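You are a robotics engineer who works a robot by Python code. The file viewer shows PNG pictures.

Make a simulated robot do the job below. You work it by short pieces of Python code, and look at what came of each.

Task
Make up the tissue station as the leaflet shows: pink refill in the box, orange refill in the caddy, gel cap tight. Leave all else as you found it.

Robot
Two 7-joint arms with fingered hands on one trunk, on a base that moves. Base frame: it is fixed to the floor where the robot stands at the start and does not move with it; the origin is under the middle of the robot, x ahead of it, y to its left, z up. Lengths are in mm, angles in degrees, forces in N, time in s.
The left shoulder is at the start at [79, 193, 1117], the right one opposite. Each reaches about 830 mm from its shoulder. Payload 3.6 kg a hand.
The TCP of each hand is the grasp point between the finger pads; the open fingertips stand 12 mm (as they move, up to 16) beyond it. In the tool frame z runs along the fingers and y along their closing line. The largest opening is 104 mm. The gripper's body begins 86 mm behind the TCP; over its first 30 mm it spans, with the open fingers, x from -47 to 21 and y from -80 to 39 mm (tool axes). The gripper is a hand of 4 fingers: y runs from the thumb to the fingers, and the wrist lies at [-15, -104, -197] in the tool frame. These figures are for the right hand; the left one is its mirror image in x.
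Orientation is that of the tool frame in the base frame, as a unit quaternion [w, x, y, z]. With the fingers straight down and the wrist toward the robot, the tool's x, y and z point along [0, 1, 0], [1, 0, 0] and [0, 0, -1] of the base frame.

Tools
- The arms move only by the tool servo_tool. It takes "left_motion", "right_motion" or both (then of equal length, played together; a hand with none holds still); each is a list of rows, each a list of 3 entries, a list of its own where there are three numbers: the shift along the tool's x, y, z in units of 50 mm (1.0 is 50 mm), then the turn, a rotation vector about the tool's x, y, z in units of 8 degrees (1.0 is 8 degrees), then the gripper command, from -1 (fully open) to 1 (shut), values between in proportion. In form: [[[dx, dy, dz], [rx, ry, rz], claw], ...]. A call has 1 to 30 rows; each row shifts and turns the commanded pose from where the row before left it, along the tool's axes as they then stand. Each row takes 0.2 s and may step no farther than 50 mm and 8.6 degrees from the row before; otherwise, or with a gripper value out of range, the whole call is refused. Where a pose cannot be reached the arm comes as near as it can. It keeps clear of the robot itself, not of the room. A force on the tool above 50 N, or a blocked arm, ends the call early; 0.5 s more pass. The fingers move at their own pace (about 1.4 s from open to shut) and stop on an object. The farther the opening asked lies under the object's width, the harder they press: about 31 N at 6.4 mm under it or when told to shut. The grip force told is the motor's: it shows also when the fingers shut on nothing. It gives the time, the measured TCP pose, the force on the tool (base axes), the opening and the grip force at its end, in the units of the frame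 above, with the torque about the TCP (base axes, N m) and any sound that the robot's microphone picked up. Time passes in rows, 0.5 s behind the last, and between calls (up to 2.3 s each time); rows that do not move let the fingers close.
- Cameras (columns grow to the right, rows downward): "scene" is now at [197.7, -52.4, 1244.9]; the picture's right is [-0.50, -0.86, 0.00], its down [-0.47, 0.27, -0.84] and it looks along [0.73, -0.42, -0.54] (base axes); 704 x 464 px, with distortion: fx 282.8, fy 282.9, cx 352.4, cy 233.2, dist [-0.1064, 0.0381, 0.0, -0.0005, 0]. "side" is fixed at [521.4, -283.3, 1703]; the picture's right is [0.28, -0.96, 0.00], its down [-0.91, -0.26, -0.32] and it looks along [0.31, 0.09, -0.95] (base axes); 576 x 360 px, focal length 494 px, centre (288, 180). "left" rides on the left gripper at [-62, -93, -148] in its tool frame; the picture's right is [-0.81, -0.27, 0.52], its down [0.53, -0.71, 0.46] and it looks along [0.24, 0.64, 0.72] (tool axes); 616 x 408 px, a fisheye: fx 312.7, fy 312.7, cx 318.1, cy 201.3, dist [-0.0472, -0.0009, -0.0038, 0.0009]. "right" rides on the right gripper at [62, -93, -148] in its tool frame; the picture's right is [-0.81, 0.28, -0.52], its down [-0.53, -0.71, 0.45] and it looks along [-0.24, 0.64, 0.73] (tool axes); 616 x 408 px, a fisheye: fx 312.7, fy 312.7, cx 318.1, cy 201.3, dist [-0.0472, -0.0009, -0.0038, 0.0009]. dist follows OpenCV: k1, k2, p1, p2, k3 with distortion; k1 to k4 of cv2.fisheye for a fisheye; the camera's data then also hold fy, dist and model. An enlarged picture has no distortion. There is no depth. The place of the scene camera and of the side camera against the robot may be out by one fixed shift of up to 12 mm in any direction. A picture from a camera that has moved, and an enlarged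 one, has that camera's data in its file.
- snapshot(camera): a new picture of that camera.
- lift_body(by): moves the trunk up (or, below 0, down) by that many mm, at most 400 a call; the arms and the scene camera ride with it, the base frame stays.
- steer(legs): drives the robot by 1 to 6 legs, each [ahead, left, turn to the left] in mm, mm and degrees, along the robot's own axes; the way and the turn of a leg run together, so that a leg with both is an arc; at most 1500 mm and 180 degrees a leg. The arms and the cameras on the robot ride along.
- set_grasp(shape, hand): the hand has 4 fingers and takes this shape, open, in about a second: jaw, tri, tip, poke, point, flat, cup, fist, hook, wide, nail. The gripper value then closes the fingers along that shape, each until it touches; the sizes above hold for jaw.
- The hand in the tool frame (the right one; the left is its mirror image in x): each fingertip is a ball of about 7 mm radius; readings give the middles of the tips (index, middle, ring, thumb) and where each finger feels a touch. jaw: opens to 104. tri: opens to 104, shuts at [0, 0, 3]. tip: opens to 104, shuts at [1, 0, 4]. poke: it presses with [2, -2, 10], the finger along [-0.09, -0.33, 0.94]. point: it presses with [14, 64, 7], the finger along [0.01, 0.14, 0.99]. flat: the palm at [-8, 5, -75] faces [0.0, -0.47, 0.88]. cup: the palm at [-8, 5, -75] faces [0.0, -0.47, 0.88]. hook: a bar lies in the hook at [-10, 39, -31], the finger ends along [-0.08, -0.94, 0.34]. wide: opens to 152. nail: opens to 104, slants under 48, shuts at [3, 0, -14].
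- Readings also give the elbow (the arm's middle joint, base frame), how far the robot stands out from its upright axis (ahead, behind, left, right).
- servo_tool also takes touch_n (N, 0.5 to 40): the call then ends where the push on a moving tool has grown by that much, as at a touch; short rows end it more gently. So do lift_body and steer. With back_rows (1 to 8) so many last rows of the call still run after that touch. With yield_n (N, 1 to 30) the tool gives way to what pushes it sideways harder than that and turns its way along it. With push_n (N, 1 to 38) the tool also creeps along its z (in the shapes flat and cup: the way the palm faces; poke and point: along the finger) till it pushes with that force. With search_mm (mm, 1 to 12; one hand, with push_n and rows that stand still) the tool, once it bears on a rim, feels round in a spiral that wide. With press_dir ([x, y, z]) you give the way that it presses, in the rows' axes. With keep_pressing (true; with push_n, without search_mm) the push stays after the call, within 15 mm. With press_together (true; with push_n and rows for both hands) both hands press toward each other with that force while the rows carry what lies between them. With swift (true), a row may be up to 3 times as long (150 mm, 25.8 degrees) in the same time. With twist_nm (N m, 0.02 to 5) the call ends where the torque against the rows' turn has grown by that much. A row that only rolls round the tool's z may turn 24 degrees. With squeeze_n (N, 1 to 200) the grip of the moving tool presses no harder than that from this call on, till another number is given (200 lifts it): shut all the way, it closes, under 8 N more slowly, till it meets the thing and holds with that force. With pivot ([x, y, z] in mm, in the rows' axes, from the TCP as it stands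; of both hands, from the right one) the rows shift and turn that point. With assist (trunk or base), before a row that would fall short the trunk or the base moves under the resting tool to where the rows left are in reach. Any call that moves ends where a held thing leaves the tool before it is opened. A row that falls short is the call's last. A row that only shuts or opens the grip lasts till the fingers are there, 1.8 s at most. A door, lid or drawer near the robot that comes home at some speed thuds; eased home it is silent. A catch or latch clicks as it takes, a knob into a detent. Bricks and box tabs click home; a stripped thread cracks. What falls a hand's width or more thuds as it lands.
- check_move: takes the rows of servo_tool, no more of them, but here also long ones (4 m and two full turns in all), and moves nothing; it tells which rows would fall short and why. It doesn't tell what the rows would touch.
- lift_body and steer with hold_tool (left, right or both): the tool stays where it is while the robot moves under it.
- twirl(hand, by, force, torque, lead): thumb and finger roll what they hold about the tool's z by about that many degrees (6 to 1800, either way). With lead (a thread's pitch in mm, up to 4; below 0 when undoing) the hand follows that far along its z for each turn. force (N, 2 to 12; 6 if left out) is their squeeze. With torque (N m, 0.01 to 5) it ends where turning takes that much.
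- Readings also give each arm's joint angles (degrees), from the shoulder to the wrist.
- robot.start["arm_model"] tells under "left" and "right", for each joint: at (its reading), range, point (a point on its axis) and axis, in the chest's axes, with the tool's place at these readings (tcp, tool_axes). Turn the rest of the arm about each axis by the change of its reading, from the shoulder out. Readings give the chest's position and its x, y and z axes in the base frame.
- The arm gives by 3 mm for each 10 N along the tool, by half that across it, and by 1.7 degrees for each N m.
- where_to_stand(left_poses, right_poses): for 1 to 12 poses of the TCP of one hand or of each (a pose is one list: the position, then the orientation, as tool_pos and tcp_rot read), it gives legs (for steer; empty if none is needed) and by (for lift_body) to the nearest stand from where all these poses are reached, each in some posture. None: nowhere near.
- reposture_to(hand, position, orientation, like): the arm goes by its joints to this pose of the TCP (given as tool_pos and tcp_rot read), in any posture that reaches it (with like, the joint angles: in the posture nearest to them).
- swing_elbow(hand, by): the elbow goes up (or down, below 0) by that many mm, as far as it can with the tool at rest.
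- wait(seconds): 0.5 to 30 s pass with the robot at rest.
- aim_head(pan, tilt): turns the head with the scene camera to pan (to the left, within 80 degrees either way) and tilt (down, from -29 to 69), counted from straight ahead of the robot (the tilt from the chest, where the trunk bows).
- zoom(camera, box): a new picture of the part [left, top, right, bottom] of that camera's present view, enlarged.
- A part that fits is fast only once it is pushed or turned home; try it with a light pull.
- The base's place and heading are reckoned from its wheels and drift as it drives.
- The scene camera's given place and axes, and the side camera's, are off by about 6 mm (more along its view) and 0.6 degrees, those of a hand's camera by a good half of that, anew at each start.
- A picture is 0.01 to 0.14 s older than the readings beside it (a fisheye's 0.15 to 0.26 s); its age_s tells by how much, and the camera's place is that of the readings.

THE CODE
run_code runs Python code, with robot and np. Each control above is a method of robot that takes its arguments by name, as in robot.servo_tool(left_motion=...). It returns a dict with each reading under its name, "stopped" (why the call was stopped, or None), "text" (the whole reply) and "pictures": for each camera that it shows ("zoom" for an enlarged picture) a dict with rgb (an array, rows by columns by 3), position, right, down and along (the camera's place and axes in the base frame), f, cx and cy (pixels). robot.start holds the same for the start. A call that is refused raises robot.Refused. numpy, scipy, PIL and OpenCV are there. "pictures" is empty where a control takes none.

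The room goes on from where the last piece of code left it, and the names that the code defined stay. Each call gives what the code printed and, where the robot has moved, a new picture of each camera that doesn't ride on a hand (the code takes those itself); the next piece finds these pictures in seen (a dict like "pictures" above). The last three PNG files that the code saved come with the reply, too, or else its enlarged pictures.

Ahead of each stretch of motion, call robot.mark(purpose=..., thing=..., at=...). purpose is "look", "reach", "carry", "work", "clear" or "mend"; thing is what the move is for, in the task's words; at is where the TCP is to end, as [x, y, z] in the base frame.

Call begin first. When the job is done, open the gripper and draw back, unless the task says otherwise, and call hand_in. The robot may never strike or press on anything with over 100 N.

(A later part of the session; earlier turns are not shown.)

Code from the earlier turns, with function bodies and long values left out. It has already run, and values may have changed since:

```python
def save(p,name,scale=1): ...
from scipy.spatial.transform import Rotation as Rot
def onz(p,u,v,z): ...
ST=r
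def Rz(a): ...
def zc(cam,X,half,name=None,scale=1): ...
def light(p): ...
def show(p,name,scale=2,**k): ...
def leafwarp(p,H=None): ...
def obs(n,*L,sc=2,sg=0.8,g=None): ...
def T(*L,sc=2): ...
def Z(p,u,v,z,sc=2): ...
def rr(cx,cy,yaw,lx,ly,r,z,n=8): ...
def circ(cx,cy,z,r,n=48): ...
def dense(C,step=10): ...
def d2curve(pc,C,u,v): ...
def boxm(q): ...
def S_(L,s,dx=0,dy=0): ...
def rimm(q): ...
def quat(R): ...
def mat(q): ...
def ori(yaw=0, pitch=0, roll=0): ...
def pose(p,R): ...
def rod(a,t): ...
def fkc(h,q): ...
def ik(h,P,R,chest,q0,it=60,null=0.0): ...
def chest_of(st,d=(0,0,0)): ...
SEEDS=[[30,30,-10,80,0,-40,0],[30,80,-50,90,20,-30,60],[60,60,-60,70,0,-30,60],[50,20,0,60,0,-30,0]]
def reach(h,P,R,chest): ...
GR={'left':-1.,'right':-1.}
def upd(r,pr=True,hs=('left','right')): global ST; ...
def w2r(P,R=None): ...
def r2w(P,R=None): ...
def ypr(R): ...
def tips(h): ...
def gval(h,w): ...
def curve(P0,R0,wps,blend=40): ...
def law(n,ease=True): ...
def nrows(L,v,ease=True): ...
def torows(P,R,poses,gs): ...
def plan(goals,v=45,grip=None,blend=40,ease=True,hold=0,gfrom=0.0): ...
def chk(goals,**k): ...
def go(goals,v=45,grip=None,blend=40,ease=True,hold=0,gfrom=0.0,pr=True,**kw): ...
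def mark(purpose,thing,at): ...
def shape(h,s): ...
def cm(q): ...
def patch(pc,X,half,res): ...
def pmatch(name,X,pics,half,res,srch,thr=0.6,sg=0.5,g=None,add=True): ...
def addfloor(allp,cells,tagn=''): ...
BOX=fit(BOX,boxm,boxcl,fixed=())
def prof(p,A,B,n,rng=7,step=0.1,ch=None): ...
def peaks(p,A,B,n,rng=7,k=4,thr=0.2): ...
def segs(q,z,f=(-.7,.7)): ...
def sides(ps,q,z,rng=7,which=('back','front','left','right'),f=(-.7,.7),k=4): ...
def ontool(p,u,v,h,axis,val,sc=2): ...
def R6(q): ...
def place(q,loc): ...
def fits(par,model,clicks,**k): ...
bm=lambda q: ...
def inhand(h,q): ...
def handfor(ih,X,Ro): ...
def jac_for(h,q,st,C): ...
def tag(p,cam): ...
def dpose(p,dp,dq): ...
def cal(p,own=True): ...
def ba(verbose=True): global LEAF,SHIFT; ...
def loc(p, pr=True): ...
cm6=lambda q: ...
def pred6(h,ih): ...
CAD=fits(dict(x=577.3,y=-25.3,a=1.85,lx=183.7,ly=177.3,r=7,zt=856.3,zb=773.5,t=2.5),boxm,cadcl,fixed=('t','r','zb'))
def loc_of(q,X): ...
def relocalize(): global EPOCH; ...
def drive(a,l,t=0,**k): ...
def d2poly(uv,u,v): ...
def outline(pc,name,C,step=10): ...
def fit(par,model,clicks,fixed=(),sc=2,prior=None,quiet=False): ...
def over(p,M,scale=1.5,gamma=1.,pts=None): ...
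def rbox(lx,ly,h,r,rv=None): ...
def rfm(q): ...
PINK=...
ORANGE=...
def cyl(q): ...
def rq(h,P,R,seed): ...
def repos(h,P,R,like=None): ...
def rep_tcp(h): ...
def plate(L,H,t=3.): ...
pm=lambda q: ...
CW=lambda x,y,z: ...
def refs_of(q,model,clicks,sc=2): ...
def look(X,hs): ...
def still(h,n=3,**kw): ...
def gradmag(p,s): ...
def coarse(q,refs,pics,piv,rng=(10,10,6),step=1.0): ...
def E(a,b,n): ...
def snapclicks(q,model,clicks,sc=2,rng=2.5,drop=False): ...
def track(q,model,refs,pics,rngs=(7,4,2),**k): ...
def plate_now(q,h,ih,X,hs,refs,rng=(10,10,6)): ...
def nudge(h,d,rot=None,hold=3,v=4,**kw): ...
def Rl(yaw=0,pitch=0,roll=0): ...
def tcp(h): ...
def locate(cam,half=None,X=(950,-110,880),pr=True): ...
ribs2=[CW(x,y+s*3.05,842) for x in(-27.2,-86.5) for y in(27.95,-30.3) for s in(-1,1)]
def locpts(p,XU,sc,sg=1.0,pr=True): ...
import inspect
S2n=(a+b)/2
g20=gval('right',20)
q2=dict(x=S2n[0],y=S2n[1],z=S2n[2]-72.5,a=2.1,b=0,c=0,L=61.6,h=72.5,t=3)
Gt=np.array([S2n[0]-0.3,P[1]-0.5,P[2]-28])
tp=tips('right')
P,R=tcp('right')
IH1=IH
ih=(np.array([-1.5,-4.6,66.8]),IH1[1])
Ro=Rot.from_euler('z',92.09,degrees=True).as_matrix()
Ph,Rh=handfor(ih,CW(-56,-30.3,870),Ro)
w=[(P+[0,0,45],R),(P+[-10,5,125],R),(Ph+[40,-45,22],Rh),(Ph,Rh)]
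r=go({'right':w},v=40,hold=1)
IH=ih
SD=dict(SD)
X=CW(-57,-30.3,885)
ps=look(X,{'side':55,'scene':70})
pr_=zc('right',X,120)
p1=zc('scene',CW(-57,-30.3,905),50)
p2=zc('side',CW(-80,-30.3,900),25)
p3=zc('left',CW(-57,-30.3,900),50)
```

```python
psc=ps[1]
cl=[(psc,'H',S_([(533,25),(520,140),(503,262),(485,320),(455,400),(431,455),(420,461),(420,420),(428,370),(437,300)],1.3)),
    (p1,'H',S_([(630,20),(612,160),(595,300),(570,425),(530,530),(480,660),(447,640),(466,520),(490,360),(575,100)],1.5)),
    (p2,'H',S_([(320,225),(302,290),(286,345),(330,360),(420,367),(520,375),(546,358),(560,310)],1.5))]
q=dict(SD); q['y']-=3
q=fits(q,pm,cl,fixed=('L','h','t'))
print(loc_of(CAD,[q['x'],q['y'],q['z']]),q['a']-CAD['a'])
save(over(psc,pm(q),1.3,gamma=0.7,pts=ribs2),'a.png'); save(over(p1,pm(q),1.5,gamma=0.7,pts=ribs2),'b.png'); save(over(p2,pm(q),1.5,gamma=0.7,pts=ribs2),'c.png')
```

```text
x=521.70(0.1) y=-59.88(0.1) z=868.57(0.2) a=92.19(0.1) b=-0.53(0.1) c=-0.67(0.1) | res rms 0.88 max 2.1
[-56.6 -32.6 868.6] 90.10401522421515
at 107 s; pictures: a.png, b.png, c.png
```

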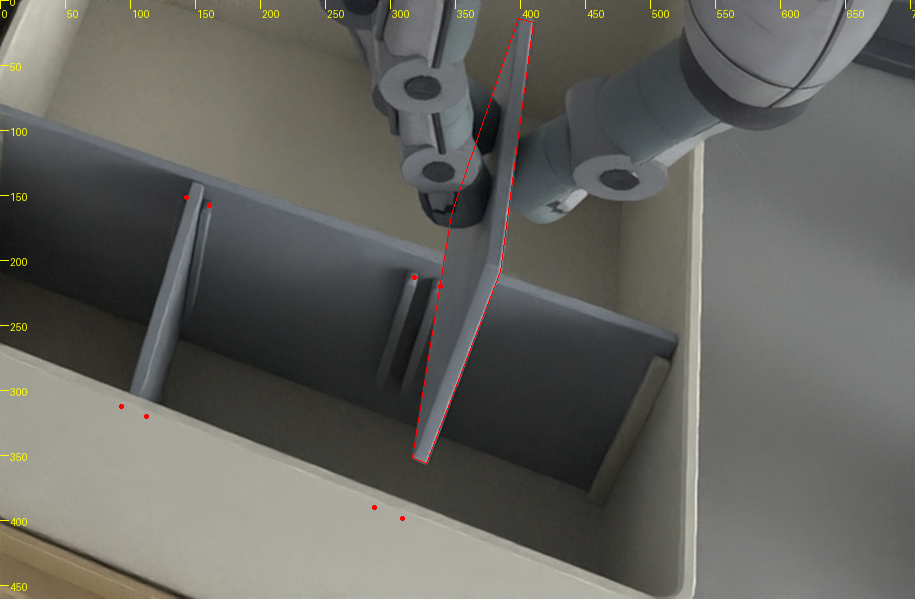

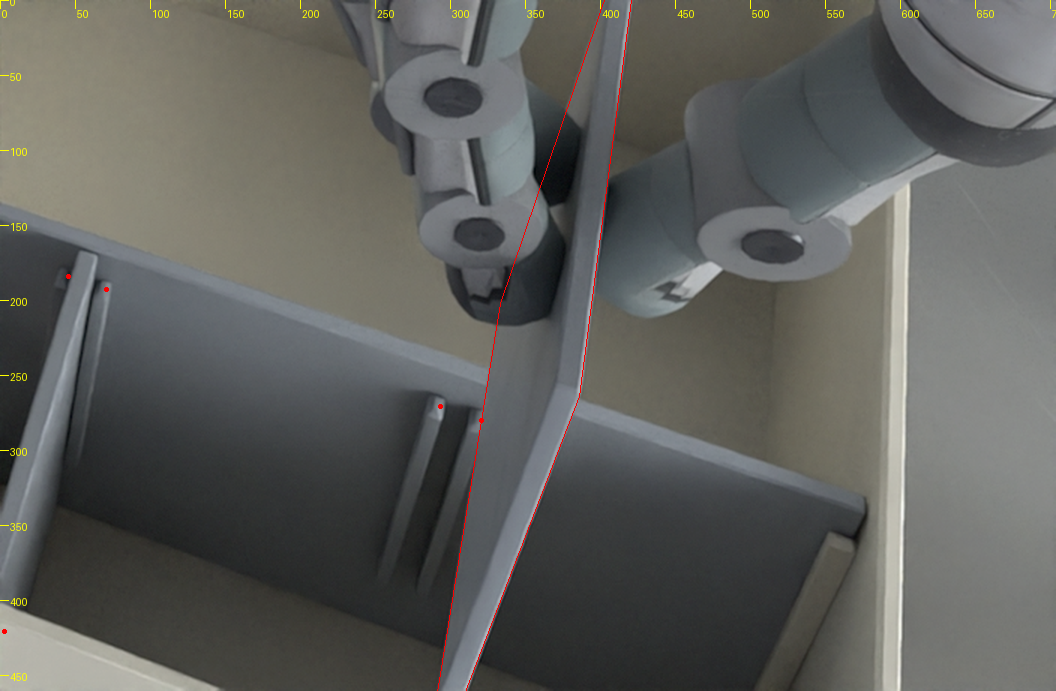

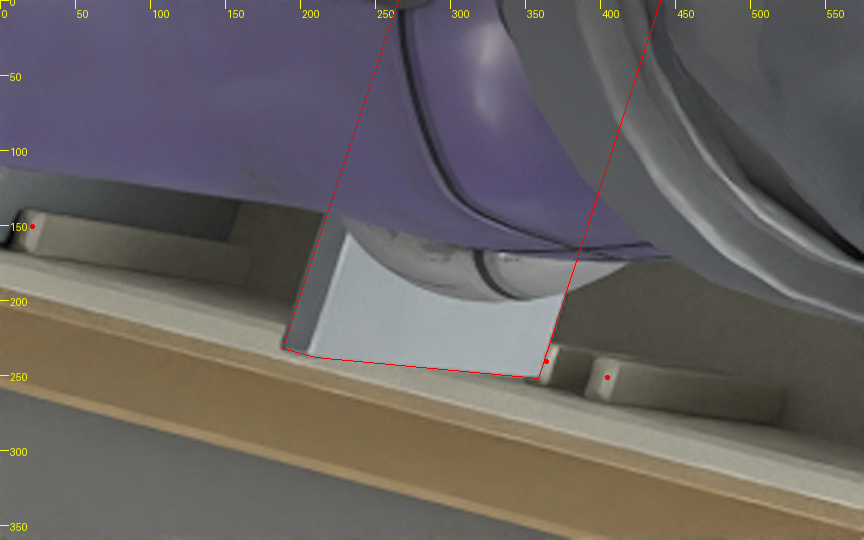

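```python
SD=q; REFS=refs_of(q,pm,cl); IH=inhand('right',SD)
P,R=tcp('right'); X0=np.array([q['x'],q['y'],q['z']])
w=[(P+CW(-56.0,-30.3,860)-X0,R),(P+CW(-56.0,-30.3,853)-X0,R),(P+CW(-57.1,-30.3,850)-X0,R),(P+CW(-57.1,-30.3,845.5)-X0,R)]
mark('carry','short divider',w[-1][0].tolist())
r=go({'right':w},v=3,ease=False,blend=1,touch_n=3,hold=2)
SD.update(pred6('right',IH))
pA=zc('scene',CW(-57,-30.3,875),62); pB=zc('side',CW(-80,-30.3,880),25)
SD=track(SD,pm,REFS,[pA,pB],rngs=(9,4,2),fixed=('t','L','h'))
print(loc_of(CAD,[SD['x'],SD['y'],SD['z']]),SD['a']-CAD['a'])
save(over(pA,pm(SD),1.5,gamma=0.7,pts=ribs2),'a.png'); save(over(pB,pm(SD),1.5,gamma=0.7,pts=ribs2),'b.png')
```

```text
> right joints allow a turn about the tool's z of: [220.0, -160.0]
right P [520.3 -55.6 914.8] ypr [93.75, 4.92, -0.16] F [0.7, 0.9, 0.1] M [-0.01, 0.0, -0.01] w 0.7 g 7.8 q [98, 33, -63, 106, 93, -70, -28] el [406, -421, 1017]
    right_mean force [0.3, 0.15, -0.14]
    right_touch [[8.7, 0.6, 3.1], [-9.0, -0.2, 2.6], None, [-0.1, -3.5, 3.0]]
x=520.61(0.1) y=-57.42(0.1) z=847.73(0.2) a=93.71(0.1) b=-0.00(0.1) c=0.35(0.1) | res rms 0.70 max 2.3
edges found 26 of 28
[-57.6 -30.1 847.7] 91.62521524526787
at 109 s; pictures: scene, side, a.png, b.png
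```

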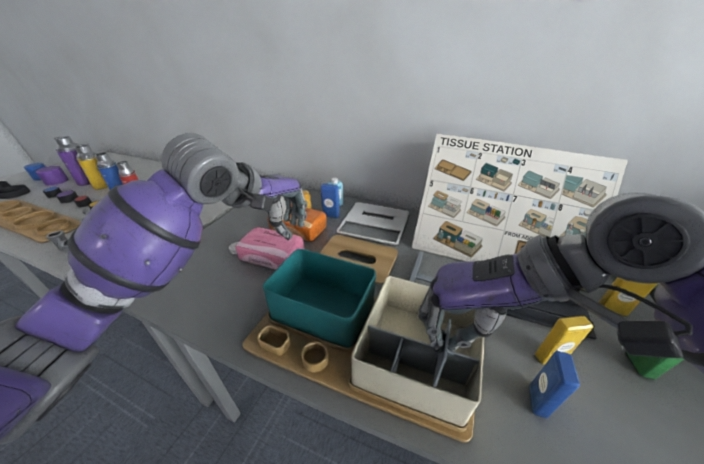

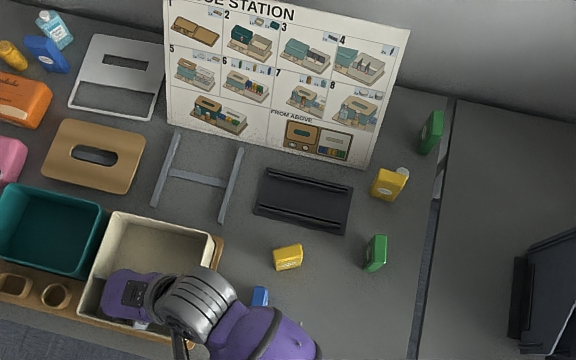

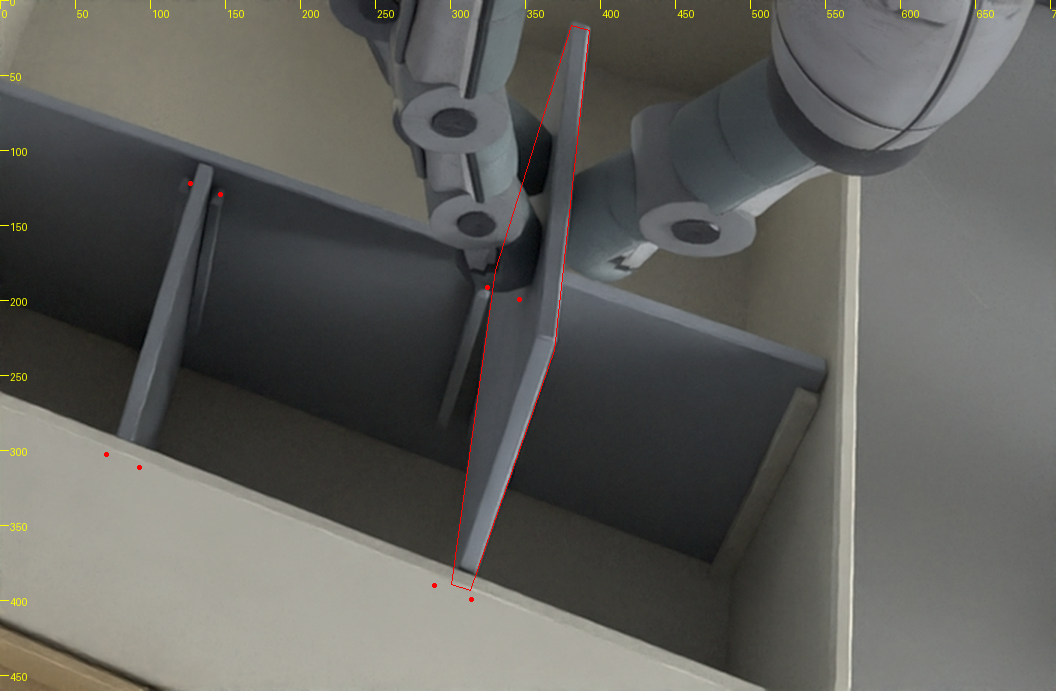

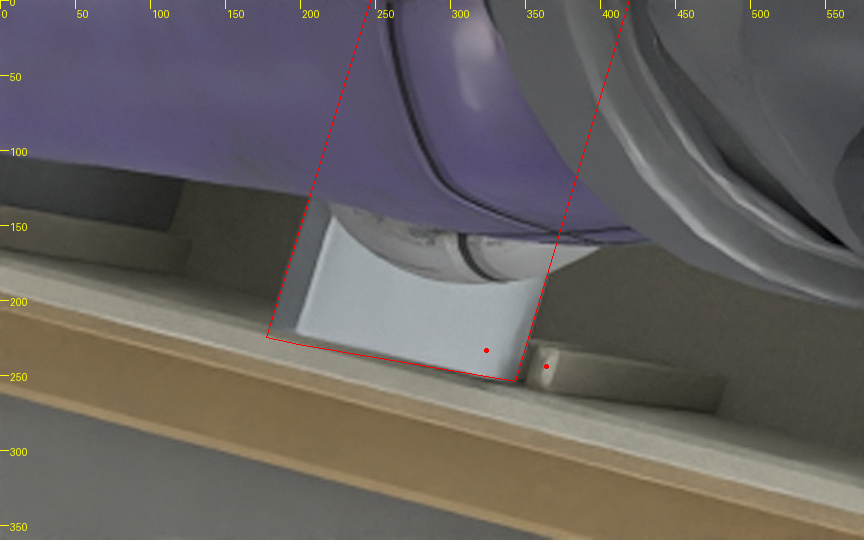

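```python
P,R=tcp('right')
R2=Rot.from_euler('z',-1.2,degrees=True).as_matrix()@R
w=[(P+[0.3,-0.1,-3],R2),(P+[0.3,-0.1,-73],R2)]
mark('carry','short divider',w[-1][0].tolist())
r=go({'right':w},v=5,ease=False,blend=1,touch_n=4.5,hold=2)
pA=zc('scene',CW(-57,-30.3,840),55)
q=dict(x=CW(-57,-30.3,0)[0],y=CW(-57,-30.3,0)[1],z=776,a=92.09,b=0,c=0,L=61.6,h=72.5,t=3)
save(over(pA,pm(q),1.5,gamma=0.6),'a.png'); show(zc('right',CW(-57,-30.3,830),120),'b.png',1.2,gamma=0.6)
```

```text
STOPPED: stopped in row 18 (right hand): the force on the tool changed by as much as was asked; the commanded pose now lies on the row's line, as far along as the tool got
  > right joints allow a turn about the tool's z of: [170.0, -160.0]
  > stopped in row 18 (right hand): the force on the tool changed by as much as was asked; the commanded pose now lies on the row's line, as far along as the tool got
right P [520.9 -55.9 842.5] ypr [93.06, 5.04, -0.13] F [0.2, 0.0, 0.2] M [-0.01, 0.0, 0.02] w 1.9 g 8.0 q [91, 34, -67, 104, 88, -64, -32] el [392, -422, 990]
    right_mean force [-0.64, 0.25, 3.03]
    right_touch [[8.5, -1.1, 3.4], [-7.7, -1.0, 3.2], None, [-0.7, -4.0, 3.2]]
at 113 s; pictures: scene, side, a.png, b.png
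```

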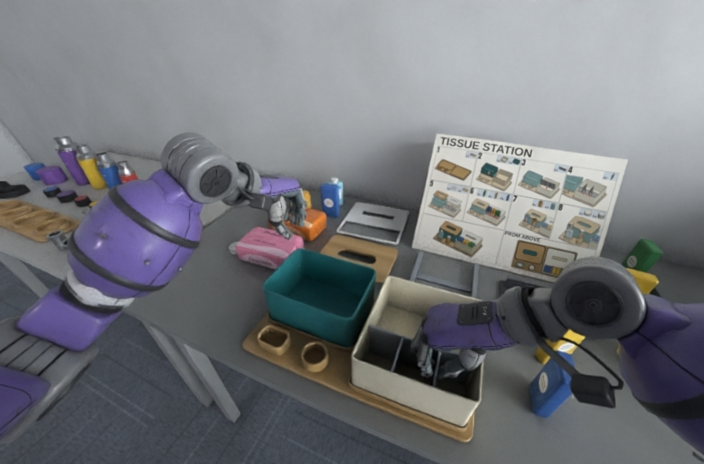

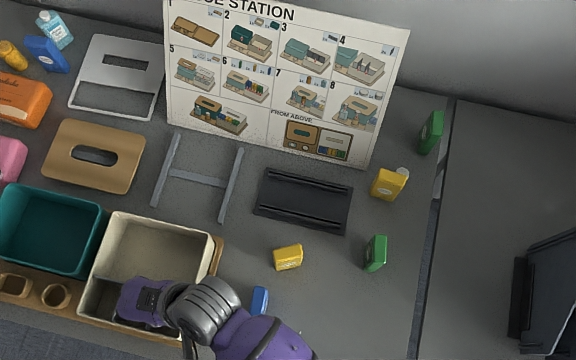

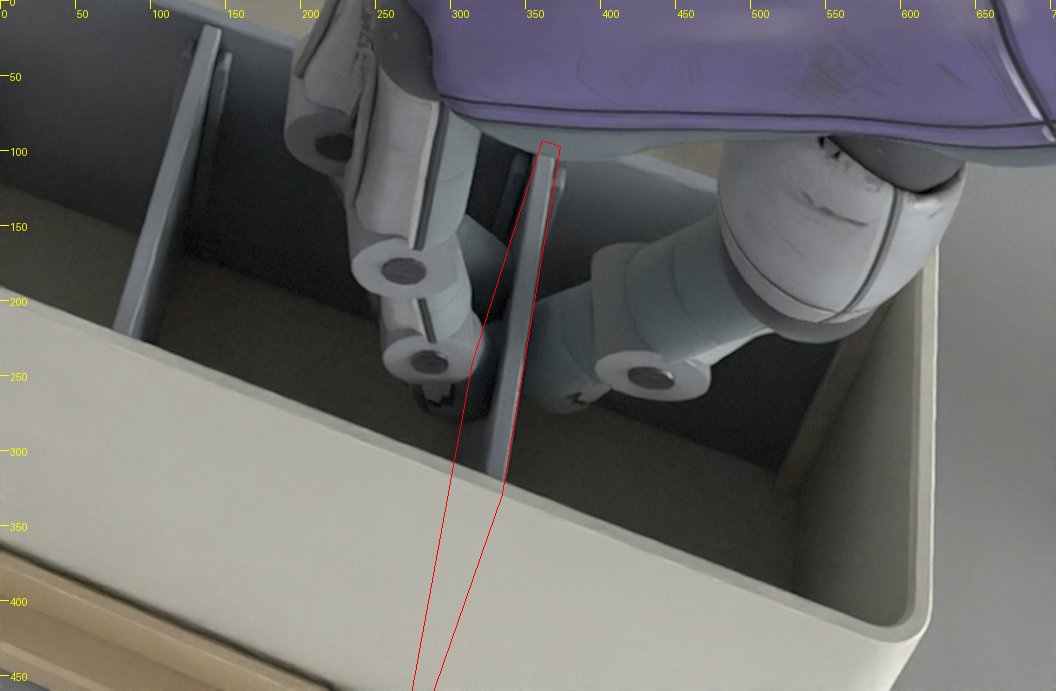

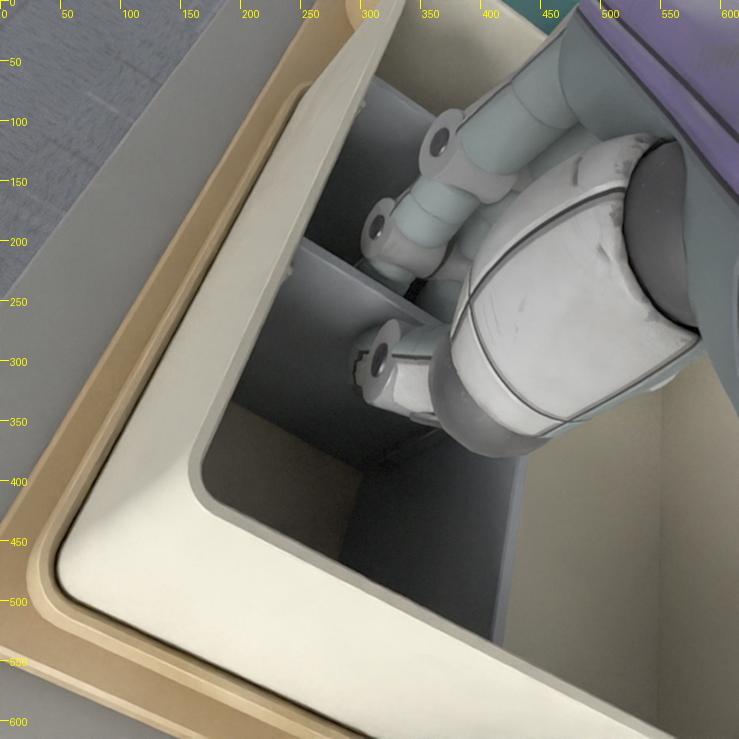

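```python
poses={'pinkG':((702.5,385,800),ori(4.9,12)),'pinkR':((600,176,858),ori(1.9,12)),'pinkH':((600,176,925),ori(1.9,12)),'orG':((837,394,800),ori(0.3,12)),'orR':((610,-24,855),ori(2,12)),'orH':((610,-24,925),ori(2,12)),
'lidG':((730,192,782),ori(2,3)),'lidR':((558,175,866),ori(2,3)),'covG':((955,205,770),ori(5,5)),'covR':((590,-25,860),ori(2,5))}
for sx,sy in [(130,0),(160,-30),(160,20),(200,-40),(200,0),(230,-40)]:
    d=(sx-70.6,sy+80.1,0); out=[]
    for k,(P,R) in poses.items():
        b=reach('left',np.array(P,float),R,chest_of(ST,d))
        out.append('%s:%s'%(k,'--' if b is None else '%d/e%d'%(b[0],b[1][3])))
    print((sx,sy),' '.join(out))
```

```text
(130, 0) pinkG:43/e100 pinkR:4/e139 pinkH:1/e142 orG:56/e58 orR:14/e121 orH:15/e124 lidG:44/e99 lidR:-- covG:-- covR:15/e122
(160, -30) pinkG:40/e103 pinkR:-- pinkH:-- orG:62/e64 orR:13/e130 orH:10/e133 lidG:37/e106 lidR:-- covG:-- covR:12/e131
(160, 20) pinkG:34/e109 pinkR:-- pinkH:-- orG:70/e72 orR:13/e123 orH:14/e126 lidG:36/e107 lidR:-- covG:-- covR:13/e124
(200, -40) pinkG:34/e109 pinkR:-- pinkH:-- orG:68/e75 orR:5/e138 orH:2/e141 lidG:28/e115 lidR:-- covG:40/e42 covR:4/e139
(200, 0) pinkG:28/e115 pinkR:-- pinkH:-- orG:61/e82 orR:11/e132 orH:8/e135 lidG:27/e116 lidR:-- covG:41/e43 covR:10/e133
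(230, -40) pinkG:29/e114 pinkR:-- pinkH:-- orG:60/e83 orR:1/e142 orH:-- lidG:22/e121 lidR:-- covG:53/e58 covR:--
at 113 s; pictures: none, as the robot has not moved
```

```python
def pq(P,R):
    x,y,z,w=Rot.from_matrix(R).as_quat(); return [float(a) for a in P]+[float(w),float(x),float(y),float(z)]
def wts(L=(),Rr=()):
    kw={}
    if L: kw['left_poses']=[pq(*a) for a in L]
    if Rr: kw['right_poses']=[pq(*a) for a in Rr]
    r=robot.where_to_stand(**kw); print(r['text'][:300].replace('\n',' | '))
A=[poses[k] for k in ['pinkG','pinkR','pinkH','orG','orR','orH']]+[((813,192,782),ori(2,3)),((641,175,866),ori(2,3))]
wts(A)
wts(A+[poses['covG'],poses['covR']])
wts([((935,355,852),ori(0,5)),((519,40,868),ori(2,5)),((519,40,970),ori(2,5))],[((855,-385,852),ori(0,5)),((519,-25,868),ori(2,5)),((519,-25,970),ori(2,5)),((583,-225,852),ori(2,5))])
wts([],[((980,-440,852),ori(0,5)),((519,-85,868),ori(2,5)),((519,-85,970),ori(2,5))])
wts([((1000,372,860),ori(0,5)),((495,218,870),ori(2,5))])
wts([((928,432,830),ori(0,5)),((498,134,840),ori(2,5))])
```

```text
legs: [[0.0, 150.0, 0.0], [0.0, 0.0, -15.0]] | by: -200.0
legs: [[225.0, 300.0, 0.0], [0.0, 0.0, -15.0]] | by: 100.0
legs: None | by: None
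legs: [[150.0, -150.0, 0.0], [0.0, 0.0, 30.0]] | by: 0.0
legs: [[375.0, -75.0, 0.0]] | by: 0.0
legs: [[150.0, 300.0, 0.0], [0.0, 0.0, -15.0]] | by: 0.0
at 113 s; pictures: scene, side
```

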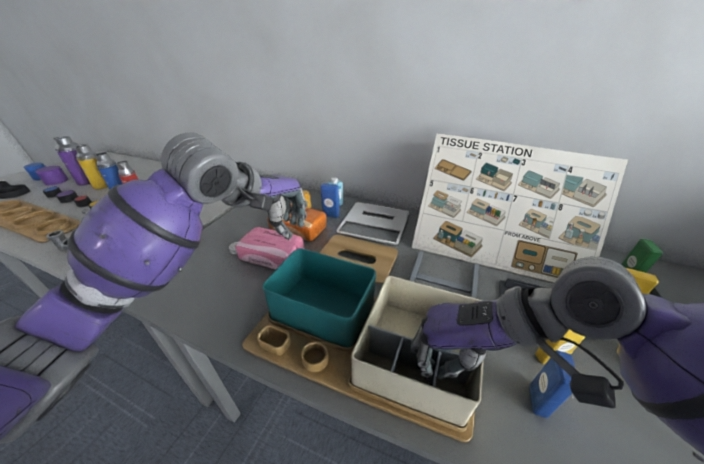

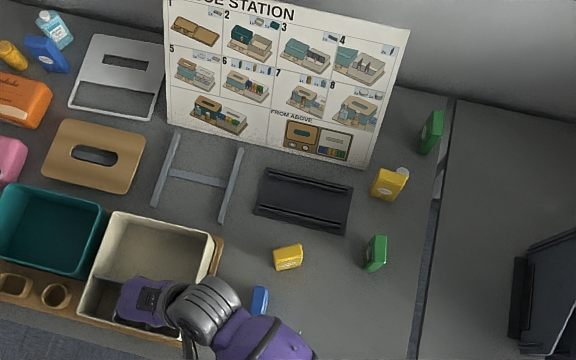

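```python
print(len(SEEDS))
def chest_at(x,y,t,dz=0):
    c,A=chest_of(ST); b=np.array(ST['robot x, y, heading']); Q=Rz(t-b[2])
    return Q@(c-[b[0],b[1],0])+[x,y,dz],Q@A
poses['lidG']=((813,192,782),ori(2,3)); poses['lidR']=((641,175,866),ori(2,3))
import time; t0=time.time()
for s in [(200,100,0),(200,160,0),(200,160,-15),(220,200,-20),(190,120,-10),(220,-140,0),(220,-180,15)]:
    out=[]
    for k,(P,R) in poses.items():
        b=reach('left',np.array(P,float),R,chest_at(*s))
        out.append('%s:%s'%(k,'--' if b is None else '%d/e%d'%(b[0],b[1][3])))
    print(s,' '.join(out))
print(time.time()-t0)
```

```text
4
(200, 100, 0) pinkG:19/e124 pinkR:-- pinkH:-- orG:51/e92 orR:5/e115 orH:-- lidG:40/e93 lidR:7/e136 covG:31/e39 covR:1/e115
(200, 160, 0) pinkG:16/e127 pinkR:3/e140 pinkH:1/e143 orG:48/e95 orR:1/e102 orH:-- lidG:37/e88 lidR:13/e130 covG:21/e28 covR:--
(200, 160, -15) pinkG:8/e135 pinkR:-- pinkH:-- orG:37/e106 orR:4/e113 orH:-- lidG:34/e103 lidR:2/e141 covG:50/e61 covR:1/e113
(220, 200, -20) pinkG:1/e142 pinkR:-- pinkH:-- orG:28/e115 orR:1/e109 orH:-- lidG:29/e108 lidR:1/e143 covG:47/e71 covR:--
(190, 120, -10) pinkG:14/e129 pinkR:-- pinkH:-- orG:45/e98 orR:6/e116 orH:-- lidG:39/e99 lidR:3/e140 covG:45/e52 covR:2/e117
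(220, -140, 0) pinkG:49/e94 pinkR:-- pinkH:-- orG:56/e58 orR:-- orH:-- lidG:49/e94 lidR:6/e137 covG:40/e42 covR:--
(220, -180, 15) pinkG:65/e78 pinkR:8/e135 pinkH:5/e138 orG:-- orR:-- orH:-- lidG:62/e76 lidR:18/e125 covG:-- covR:--
3.060500383377075
at 113 s; pictures: none, as the robot has not moved
```

```python
print(PINK,ORANGE,BOX)
Xp=[PINK['x'],PINK['y'],800]
pa=zc('scene',Xp,70); pb=zc('side',Xp,70); 
save(over(pa,rfm(PINK),1.3,gamma=0.8),'a.png'); save(over(pb,rfm(PINK),1.3,gamma=0.8),'b.png')
P,R=tcp('right'); PL,RL=tcp('left')
wr=[(P+[0,0,60],R),(P+[0,-40,105],R),(np.array([525,-215,955.]),ori(75,5))]
wl=[(np.array([PINK['x']-6,PINK['y']-25,905]),ori(4.9,12)),(np.array([PINK['x'],PINK['y'],845]),ori(4.9,12))]
chk({'right':wr,'left':wl},grip={'left':-1})
```

```text
{'x': 702.5437102574341, 'y': 384.9028461909846, 'z': 761.7, 'a': 4.940224507915385, 'lx': 95.93039885019154, 'ly': 150.27540518816502, 'h': 53.625647640106806, 'r': 13.997478708169597} {'x': 837.4209270205229, 'y': 394.05335921617217, 'z': 761.7, 'a': 0.2914734987796769, 'lx': 93.79883456940811, 'ly': 150.5284650008034, 'h': 55.475651081042216, 'r': 13.80003297886481} {'x': 600.2, 'y': 175.7, 'a': 1.9, 'lx': 131.1, 'ly': 180.3, 'r': np.float64(16.123754121286346), 'zt': 860.7, 'zb': 774.1, 't': np.float64(2.993995520248642)}
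8 rows: every row is in reach
left fingertips at the last pose, as now bent (base frame): [[721.0, 380.0, 845.0], [719.0, 397.0, 845.0], [718.0, 413.0, 849.0], [686.0, 383.0, 838.0]]
right fingertips at the last pose, as now bent (base frame): [[517.0, -209.0, 948.0], [533.0, -214.0, 948.0], [546.0, -232.0, 1016.0], [522.0, -224.0, 948.0]]
at 113 s; pictures: scene, side, a.png, b.png
```

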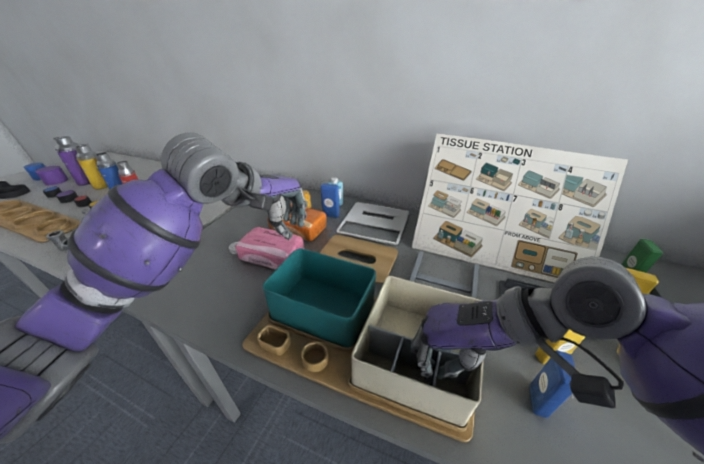

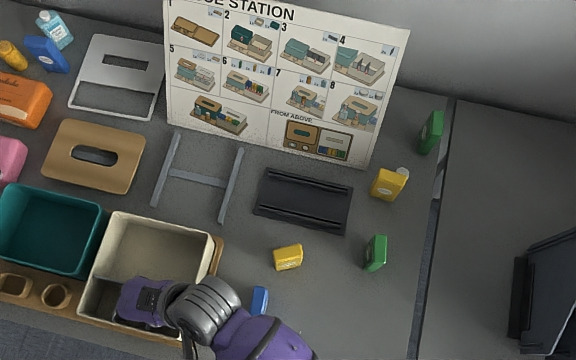

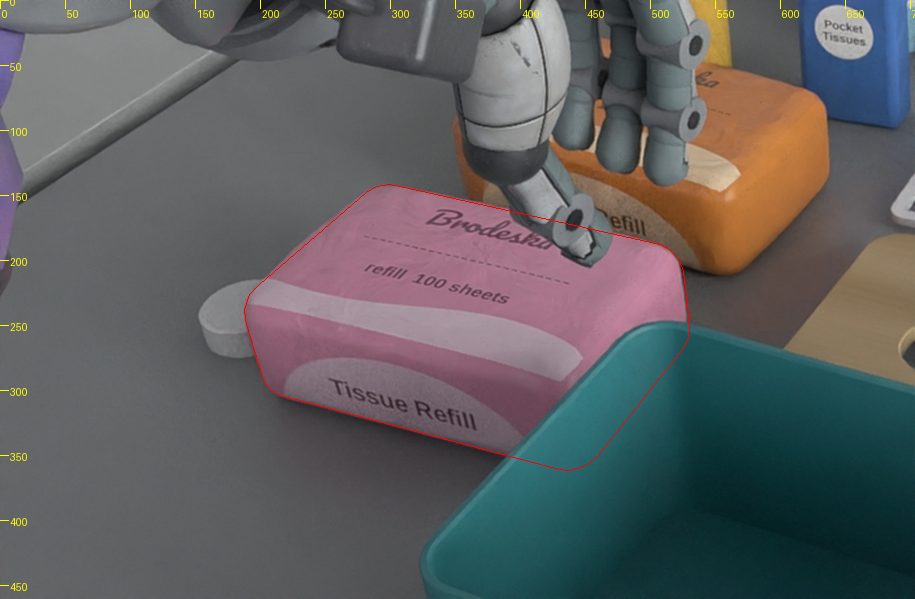

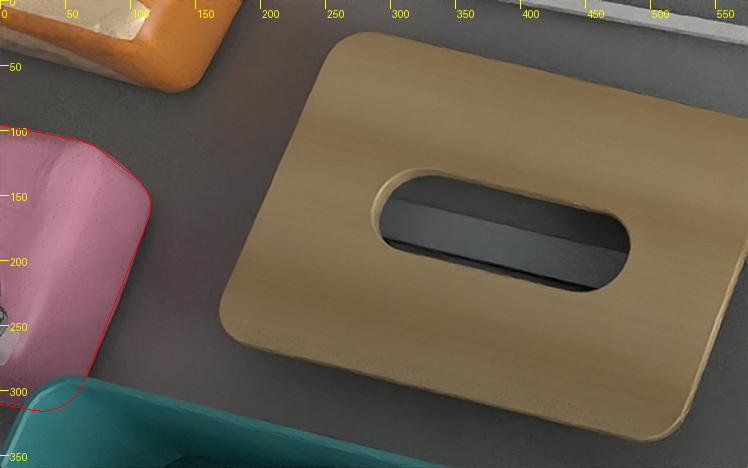

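```python
mark('clear','short divider',[525,-215,955])
r=robot.servo_tool(right_motion=[[[0,0,0],[0,0,0],g20]]); GR['right']=g20; upd(r,False)
P,R=tcp('right')
wr=[(P+[0,0,60],R),(P+[0,-40,105],R),(np.array([525,-215,955.]),ori(75,5))]
Gp=np.array([PINK['x'],PINK['y']-4,845.])
wl=[(np.array([PINK['x']-8,PINK['y']-30,905]),ori(4.9,12)),(Gp,ori(4.9,12))]
mark('reach','pink refill',Gp.tolist())
r=go({'right':wr,'left':wl},v=30,grip={'left':-1},hold=1)
print(ST['left_fingertips'],tips('left'))
pa=zc('scene',Gp+[0,0,10],70); pc_=zc('left',Gp,150); pd=zc('right',Gp+[0,0,20],50)
tp=tips('left')
save(over(pa,rfm(PINK),1.3,gamma=0.8,pts=tp),'a.png'); save(over(pc_,rfm(PINK),1.3,gamma=0.8,pts=tp),'b.png'); save(over(pd,rfm(PINK),1.3,gamma=0.8,pts=tp),'c.png')
```

```text
> left joints allow a turn about the tool's z of: [60.0, -120.0]
  > right joints allow a turn about the tool's z of: [170.0, -160.0]
right P [ 522.7 -217.2  953.9] ypr [75.0, 5.33, -0.1] F [0.4, 0.0, 0.0] M [-0.02, 0.0, -0.02] w 21.6 g 0.1 q [94, 61, -52, 117, 101, -69, -25] el [311, -531, 1051]
left P [701.5 380.4 844.3] ypr [4.91, 11.94, -0.26] F [-0.2, -0.8, -0.5] M [-0.01, 0.03, 0.02] w 97.5 g 0.1 q [62, 47, -5, 78, 46, -59, 0] el [282, 340, 945]
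[[-6.1, 56.9, 2.4], [10.6, 59.4, 3.8], [27.4, 60.3, 1.3], [0.5, -59.6, 2.4]] [[758.  379.1 853.7]
 [759.3 396.  852.8]
 [758.2 412.7 855.4]
 [643.9 375.9 829.6]]
at 119 s; pictures: scene, side, a.png, b.png, c.png
```

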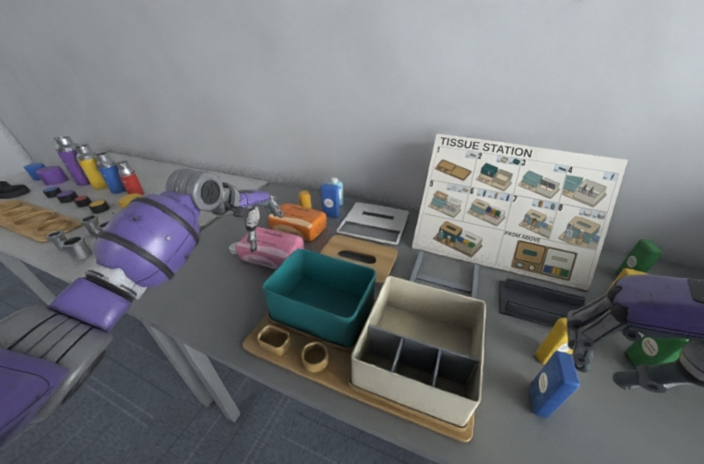

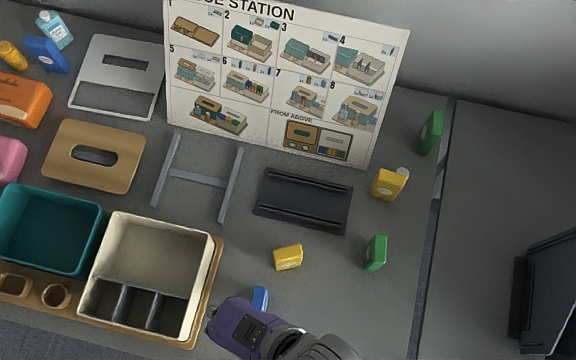

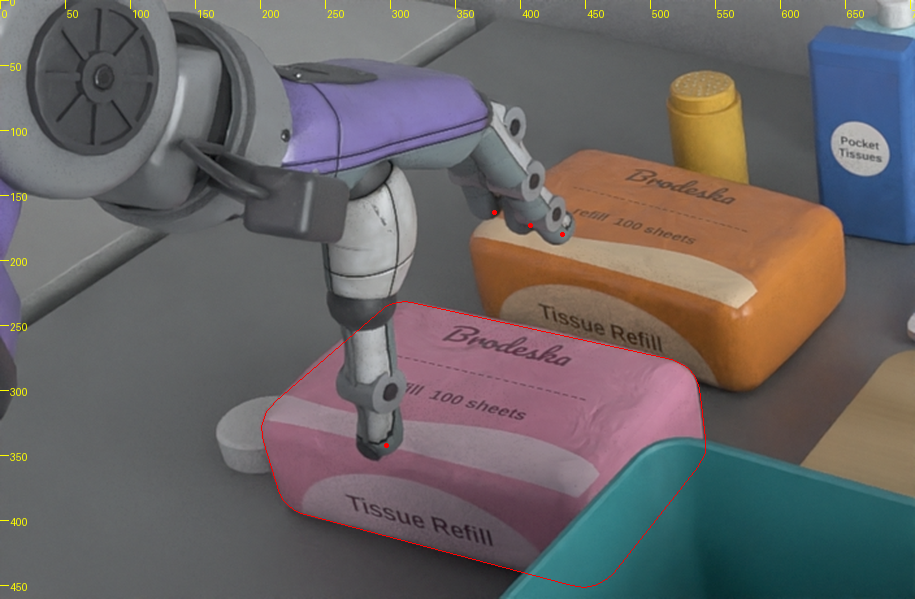

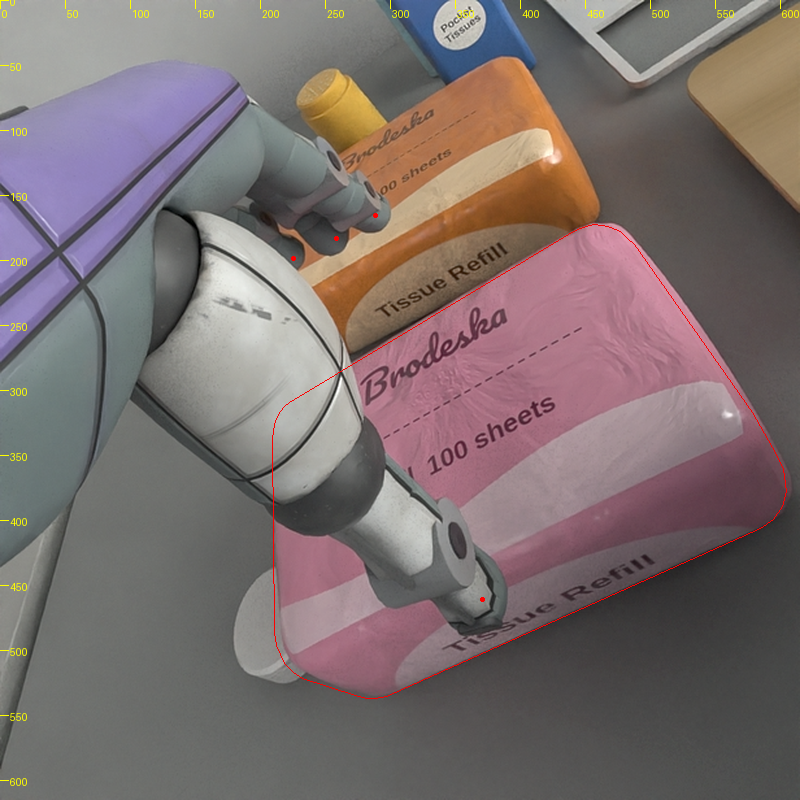

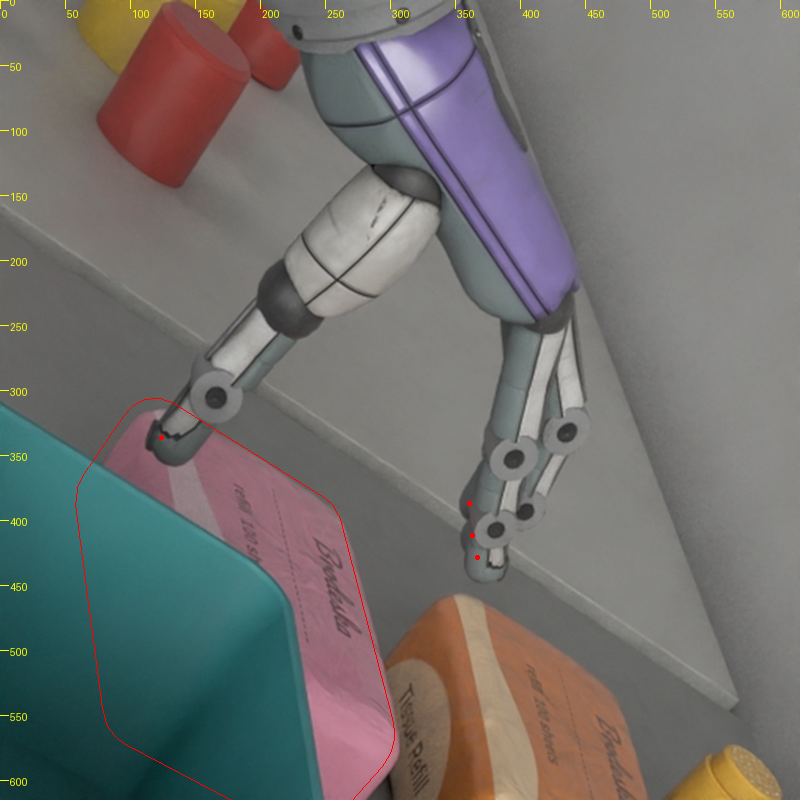

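```python
def onplane(p,u,v,X0,n,sc):
    pc=cal(p); a=onz(pc,u/sc,v/sc,0.); C=np.array(pc['position']); d=a-C; t=((np.array(X0)-C)@n)/(d@n); return C+t*d
PL,RL=tcp('left')
pts={'ttip':(178,440,0),'tIP':(216,397,-9),'tMCP':(295,298,0),'tbase':(405,190,0),'itip':(487,560,-6),'iDIP':(496,530,-14),'iPIP':(513,459,-15),'iMCP':(545,320,-10)}
res={}
for k,(u,v,x) in pts.items():
    X=onplane(pd,u,v,PL+RL[:,0]*x,RL[:,0],1.3); res[k]=X; print(k,np.round(X,1),np.round(RL.T@(X-PL),1))
```

```text
ttip [648.8 375.8 832. ] [ -0.  -54.3   1.1]
tIP [648.  366.8 852.9] [ -9.  -51.5 -19.7]
tMCP [653.3 376.5 886.9] [ -0.  -38.5 -51.7]
tbase [661.8 377.4 928.5] [ -0.  -21.5 -90.6]
itip [761.6 379.5 854.8] [-6.  60.7  2.2]
iDIP [752.8 370.8 867.2] [-14.  54. -12.]
iPIP [740.2 368.8 888.6] [-15.   45.9 -35.5]
iMCP [720.2 372.3 925.1] [-10.   34.2 -75.3]
at 119 s; pictures: none, as the robot has not moved
```

```python
G=np.array([PINK['x']-0.3,PINK['y']-5,804.5]); Rg=ori(4.9,-3)
w=[(G+[0,0,27],Rg),(G,Rg)]
chk({'left':w})
mark('reach','pink refill',G.tolist())
r=go({'left':w},v=14,blend=8,touch_n=5)
pd=zc('right',G+[0,0,20],50); pc_=zc('left',G,150); tp=tips('left'); print(tp)
save(over(pc_,rfm(PINK),1.2,gamma=0.8,pts=tp),'b.png'); save(over(pd,rfm(PINK),1.2,gamma=0.8,pts=tp),'c.png')
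```

```text
4 rows: every row is in reach
left fingertips at the last pose, as now bent (base frame): [[761.0, 379.0, 799.0], [761.0, 396.0, 798.0], [761.0, 412.0, 801.0], [645.0, 375.0, 806.0]]
  > left joints allow a turn about the tool's z of: [30.0, -90.0]
left P [705.4 379.  805.3] ypr [4.86, -2.91, 0.28] F [0.1, -0.2, -0.6] M [0.02, -0.05, -0.01] w 97.5 g 0.0 q [75, 42, -14, 61, 44, -69, -5] el [333, 319, 965]
[[762.4 377.7 800. ]
 [763.4 394.6 798.5]
 [763.  411.4 801.1]
 [645.9 374.4 805.9]]
at 125 s; pictures: scene, side, b.png, c.png
```

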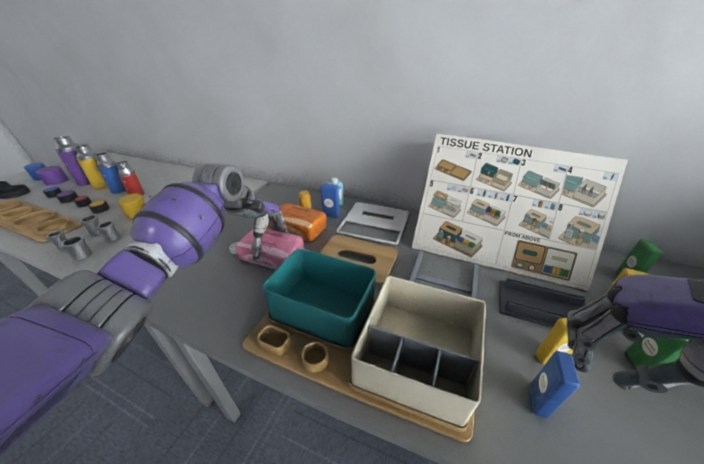

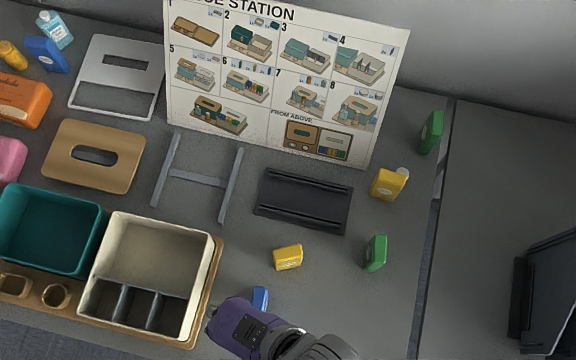

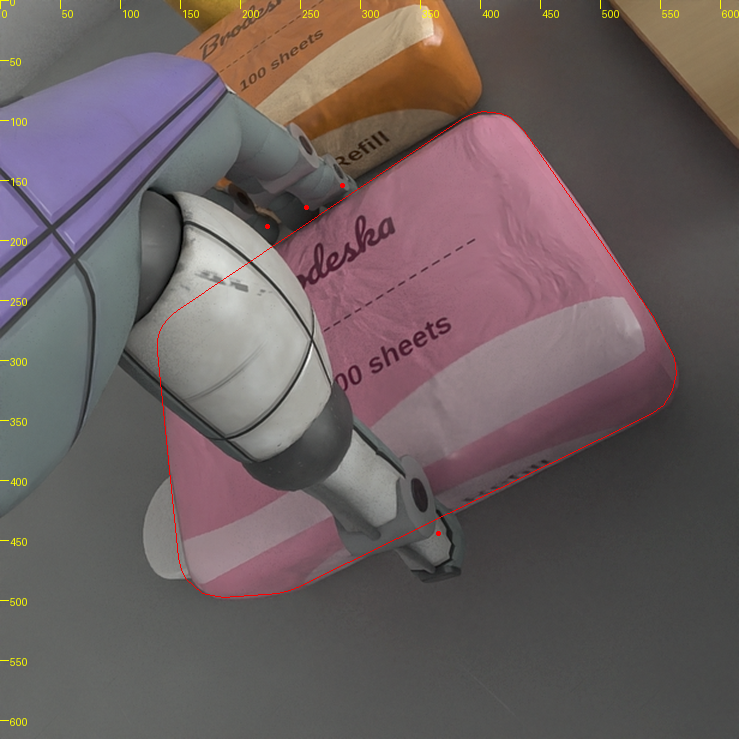

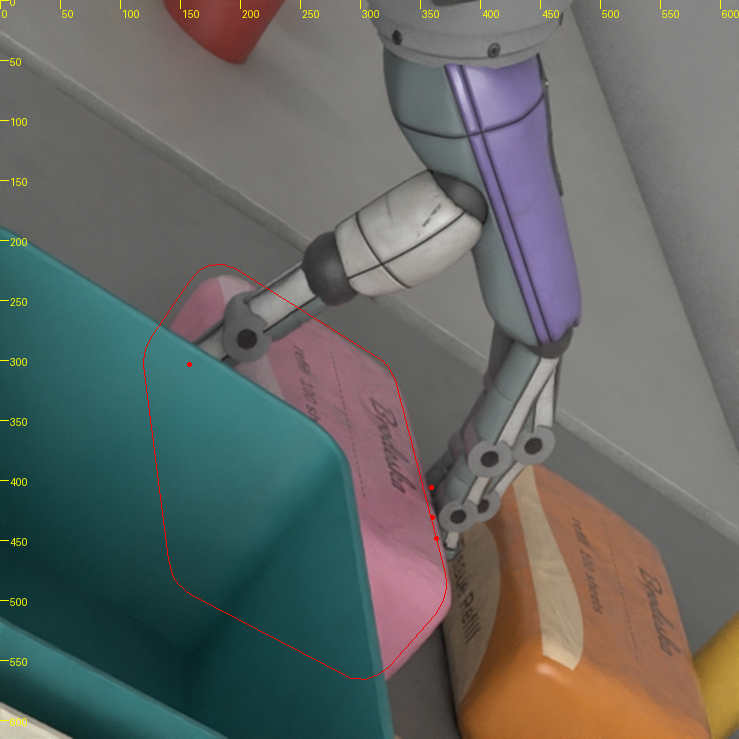

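```python
r=robot.servo_tool(left_motion=[[[0,0,0],[0,0,0],1]],squeeze_n=14); GR['left']=1; upd(r,True,['left'])
print(ST['left_fingertips'])
pd=zc('right',G+[0,0,20],50); pc_=zc('left',G,150); tp=tips('left'); print(tp)
save(over(pc_,rfm(PINK),1.2,gamma=0.8,pts=tp),'b.png'); save(over(pd,rfm(PINK),1.2,gamma=0.8,pts=tp),'c.png')
```

```text
> left joints allow a turn about the tool's z of: [30.0, -90.0]
left P [705.4 379.  805.7] ypr [4.95, -2.66, 0.52] F [-0.6, 0.7, -0.5] M [-0.03, 0.02, -0.01] w 91.1 g 0.0 q [75, 42, -14, 61, 44, -69, -5] el [331, 323, 968]
    left_mean force [-0.13, 0.21, 0.44]
[[-6.3, 54.2, 3.8], [11.4, 49.7, 4.2], [26.9, 50.2, 0.1], [0.6, -55.7, 1.8]]
[[759.7 377.4 799.3]
 [753.7 394.6 799.3]
 [753.1 410.1 803.5]
 [649.9 374.8 806.5]]
at 128 s; pictures: scene, side, b.png, c.png
```

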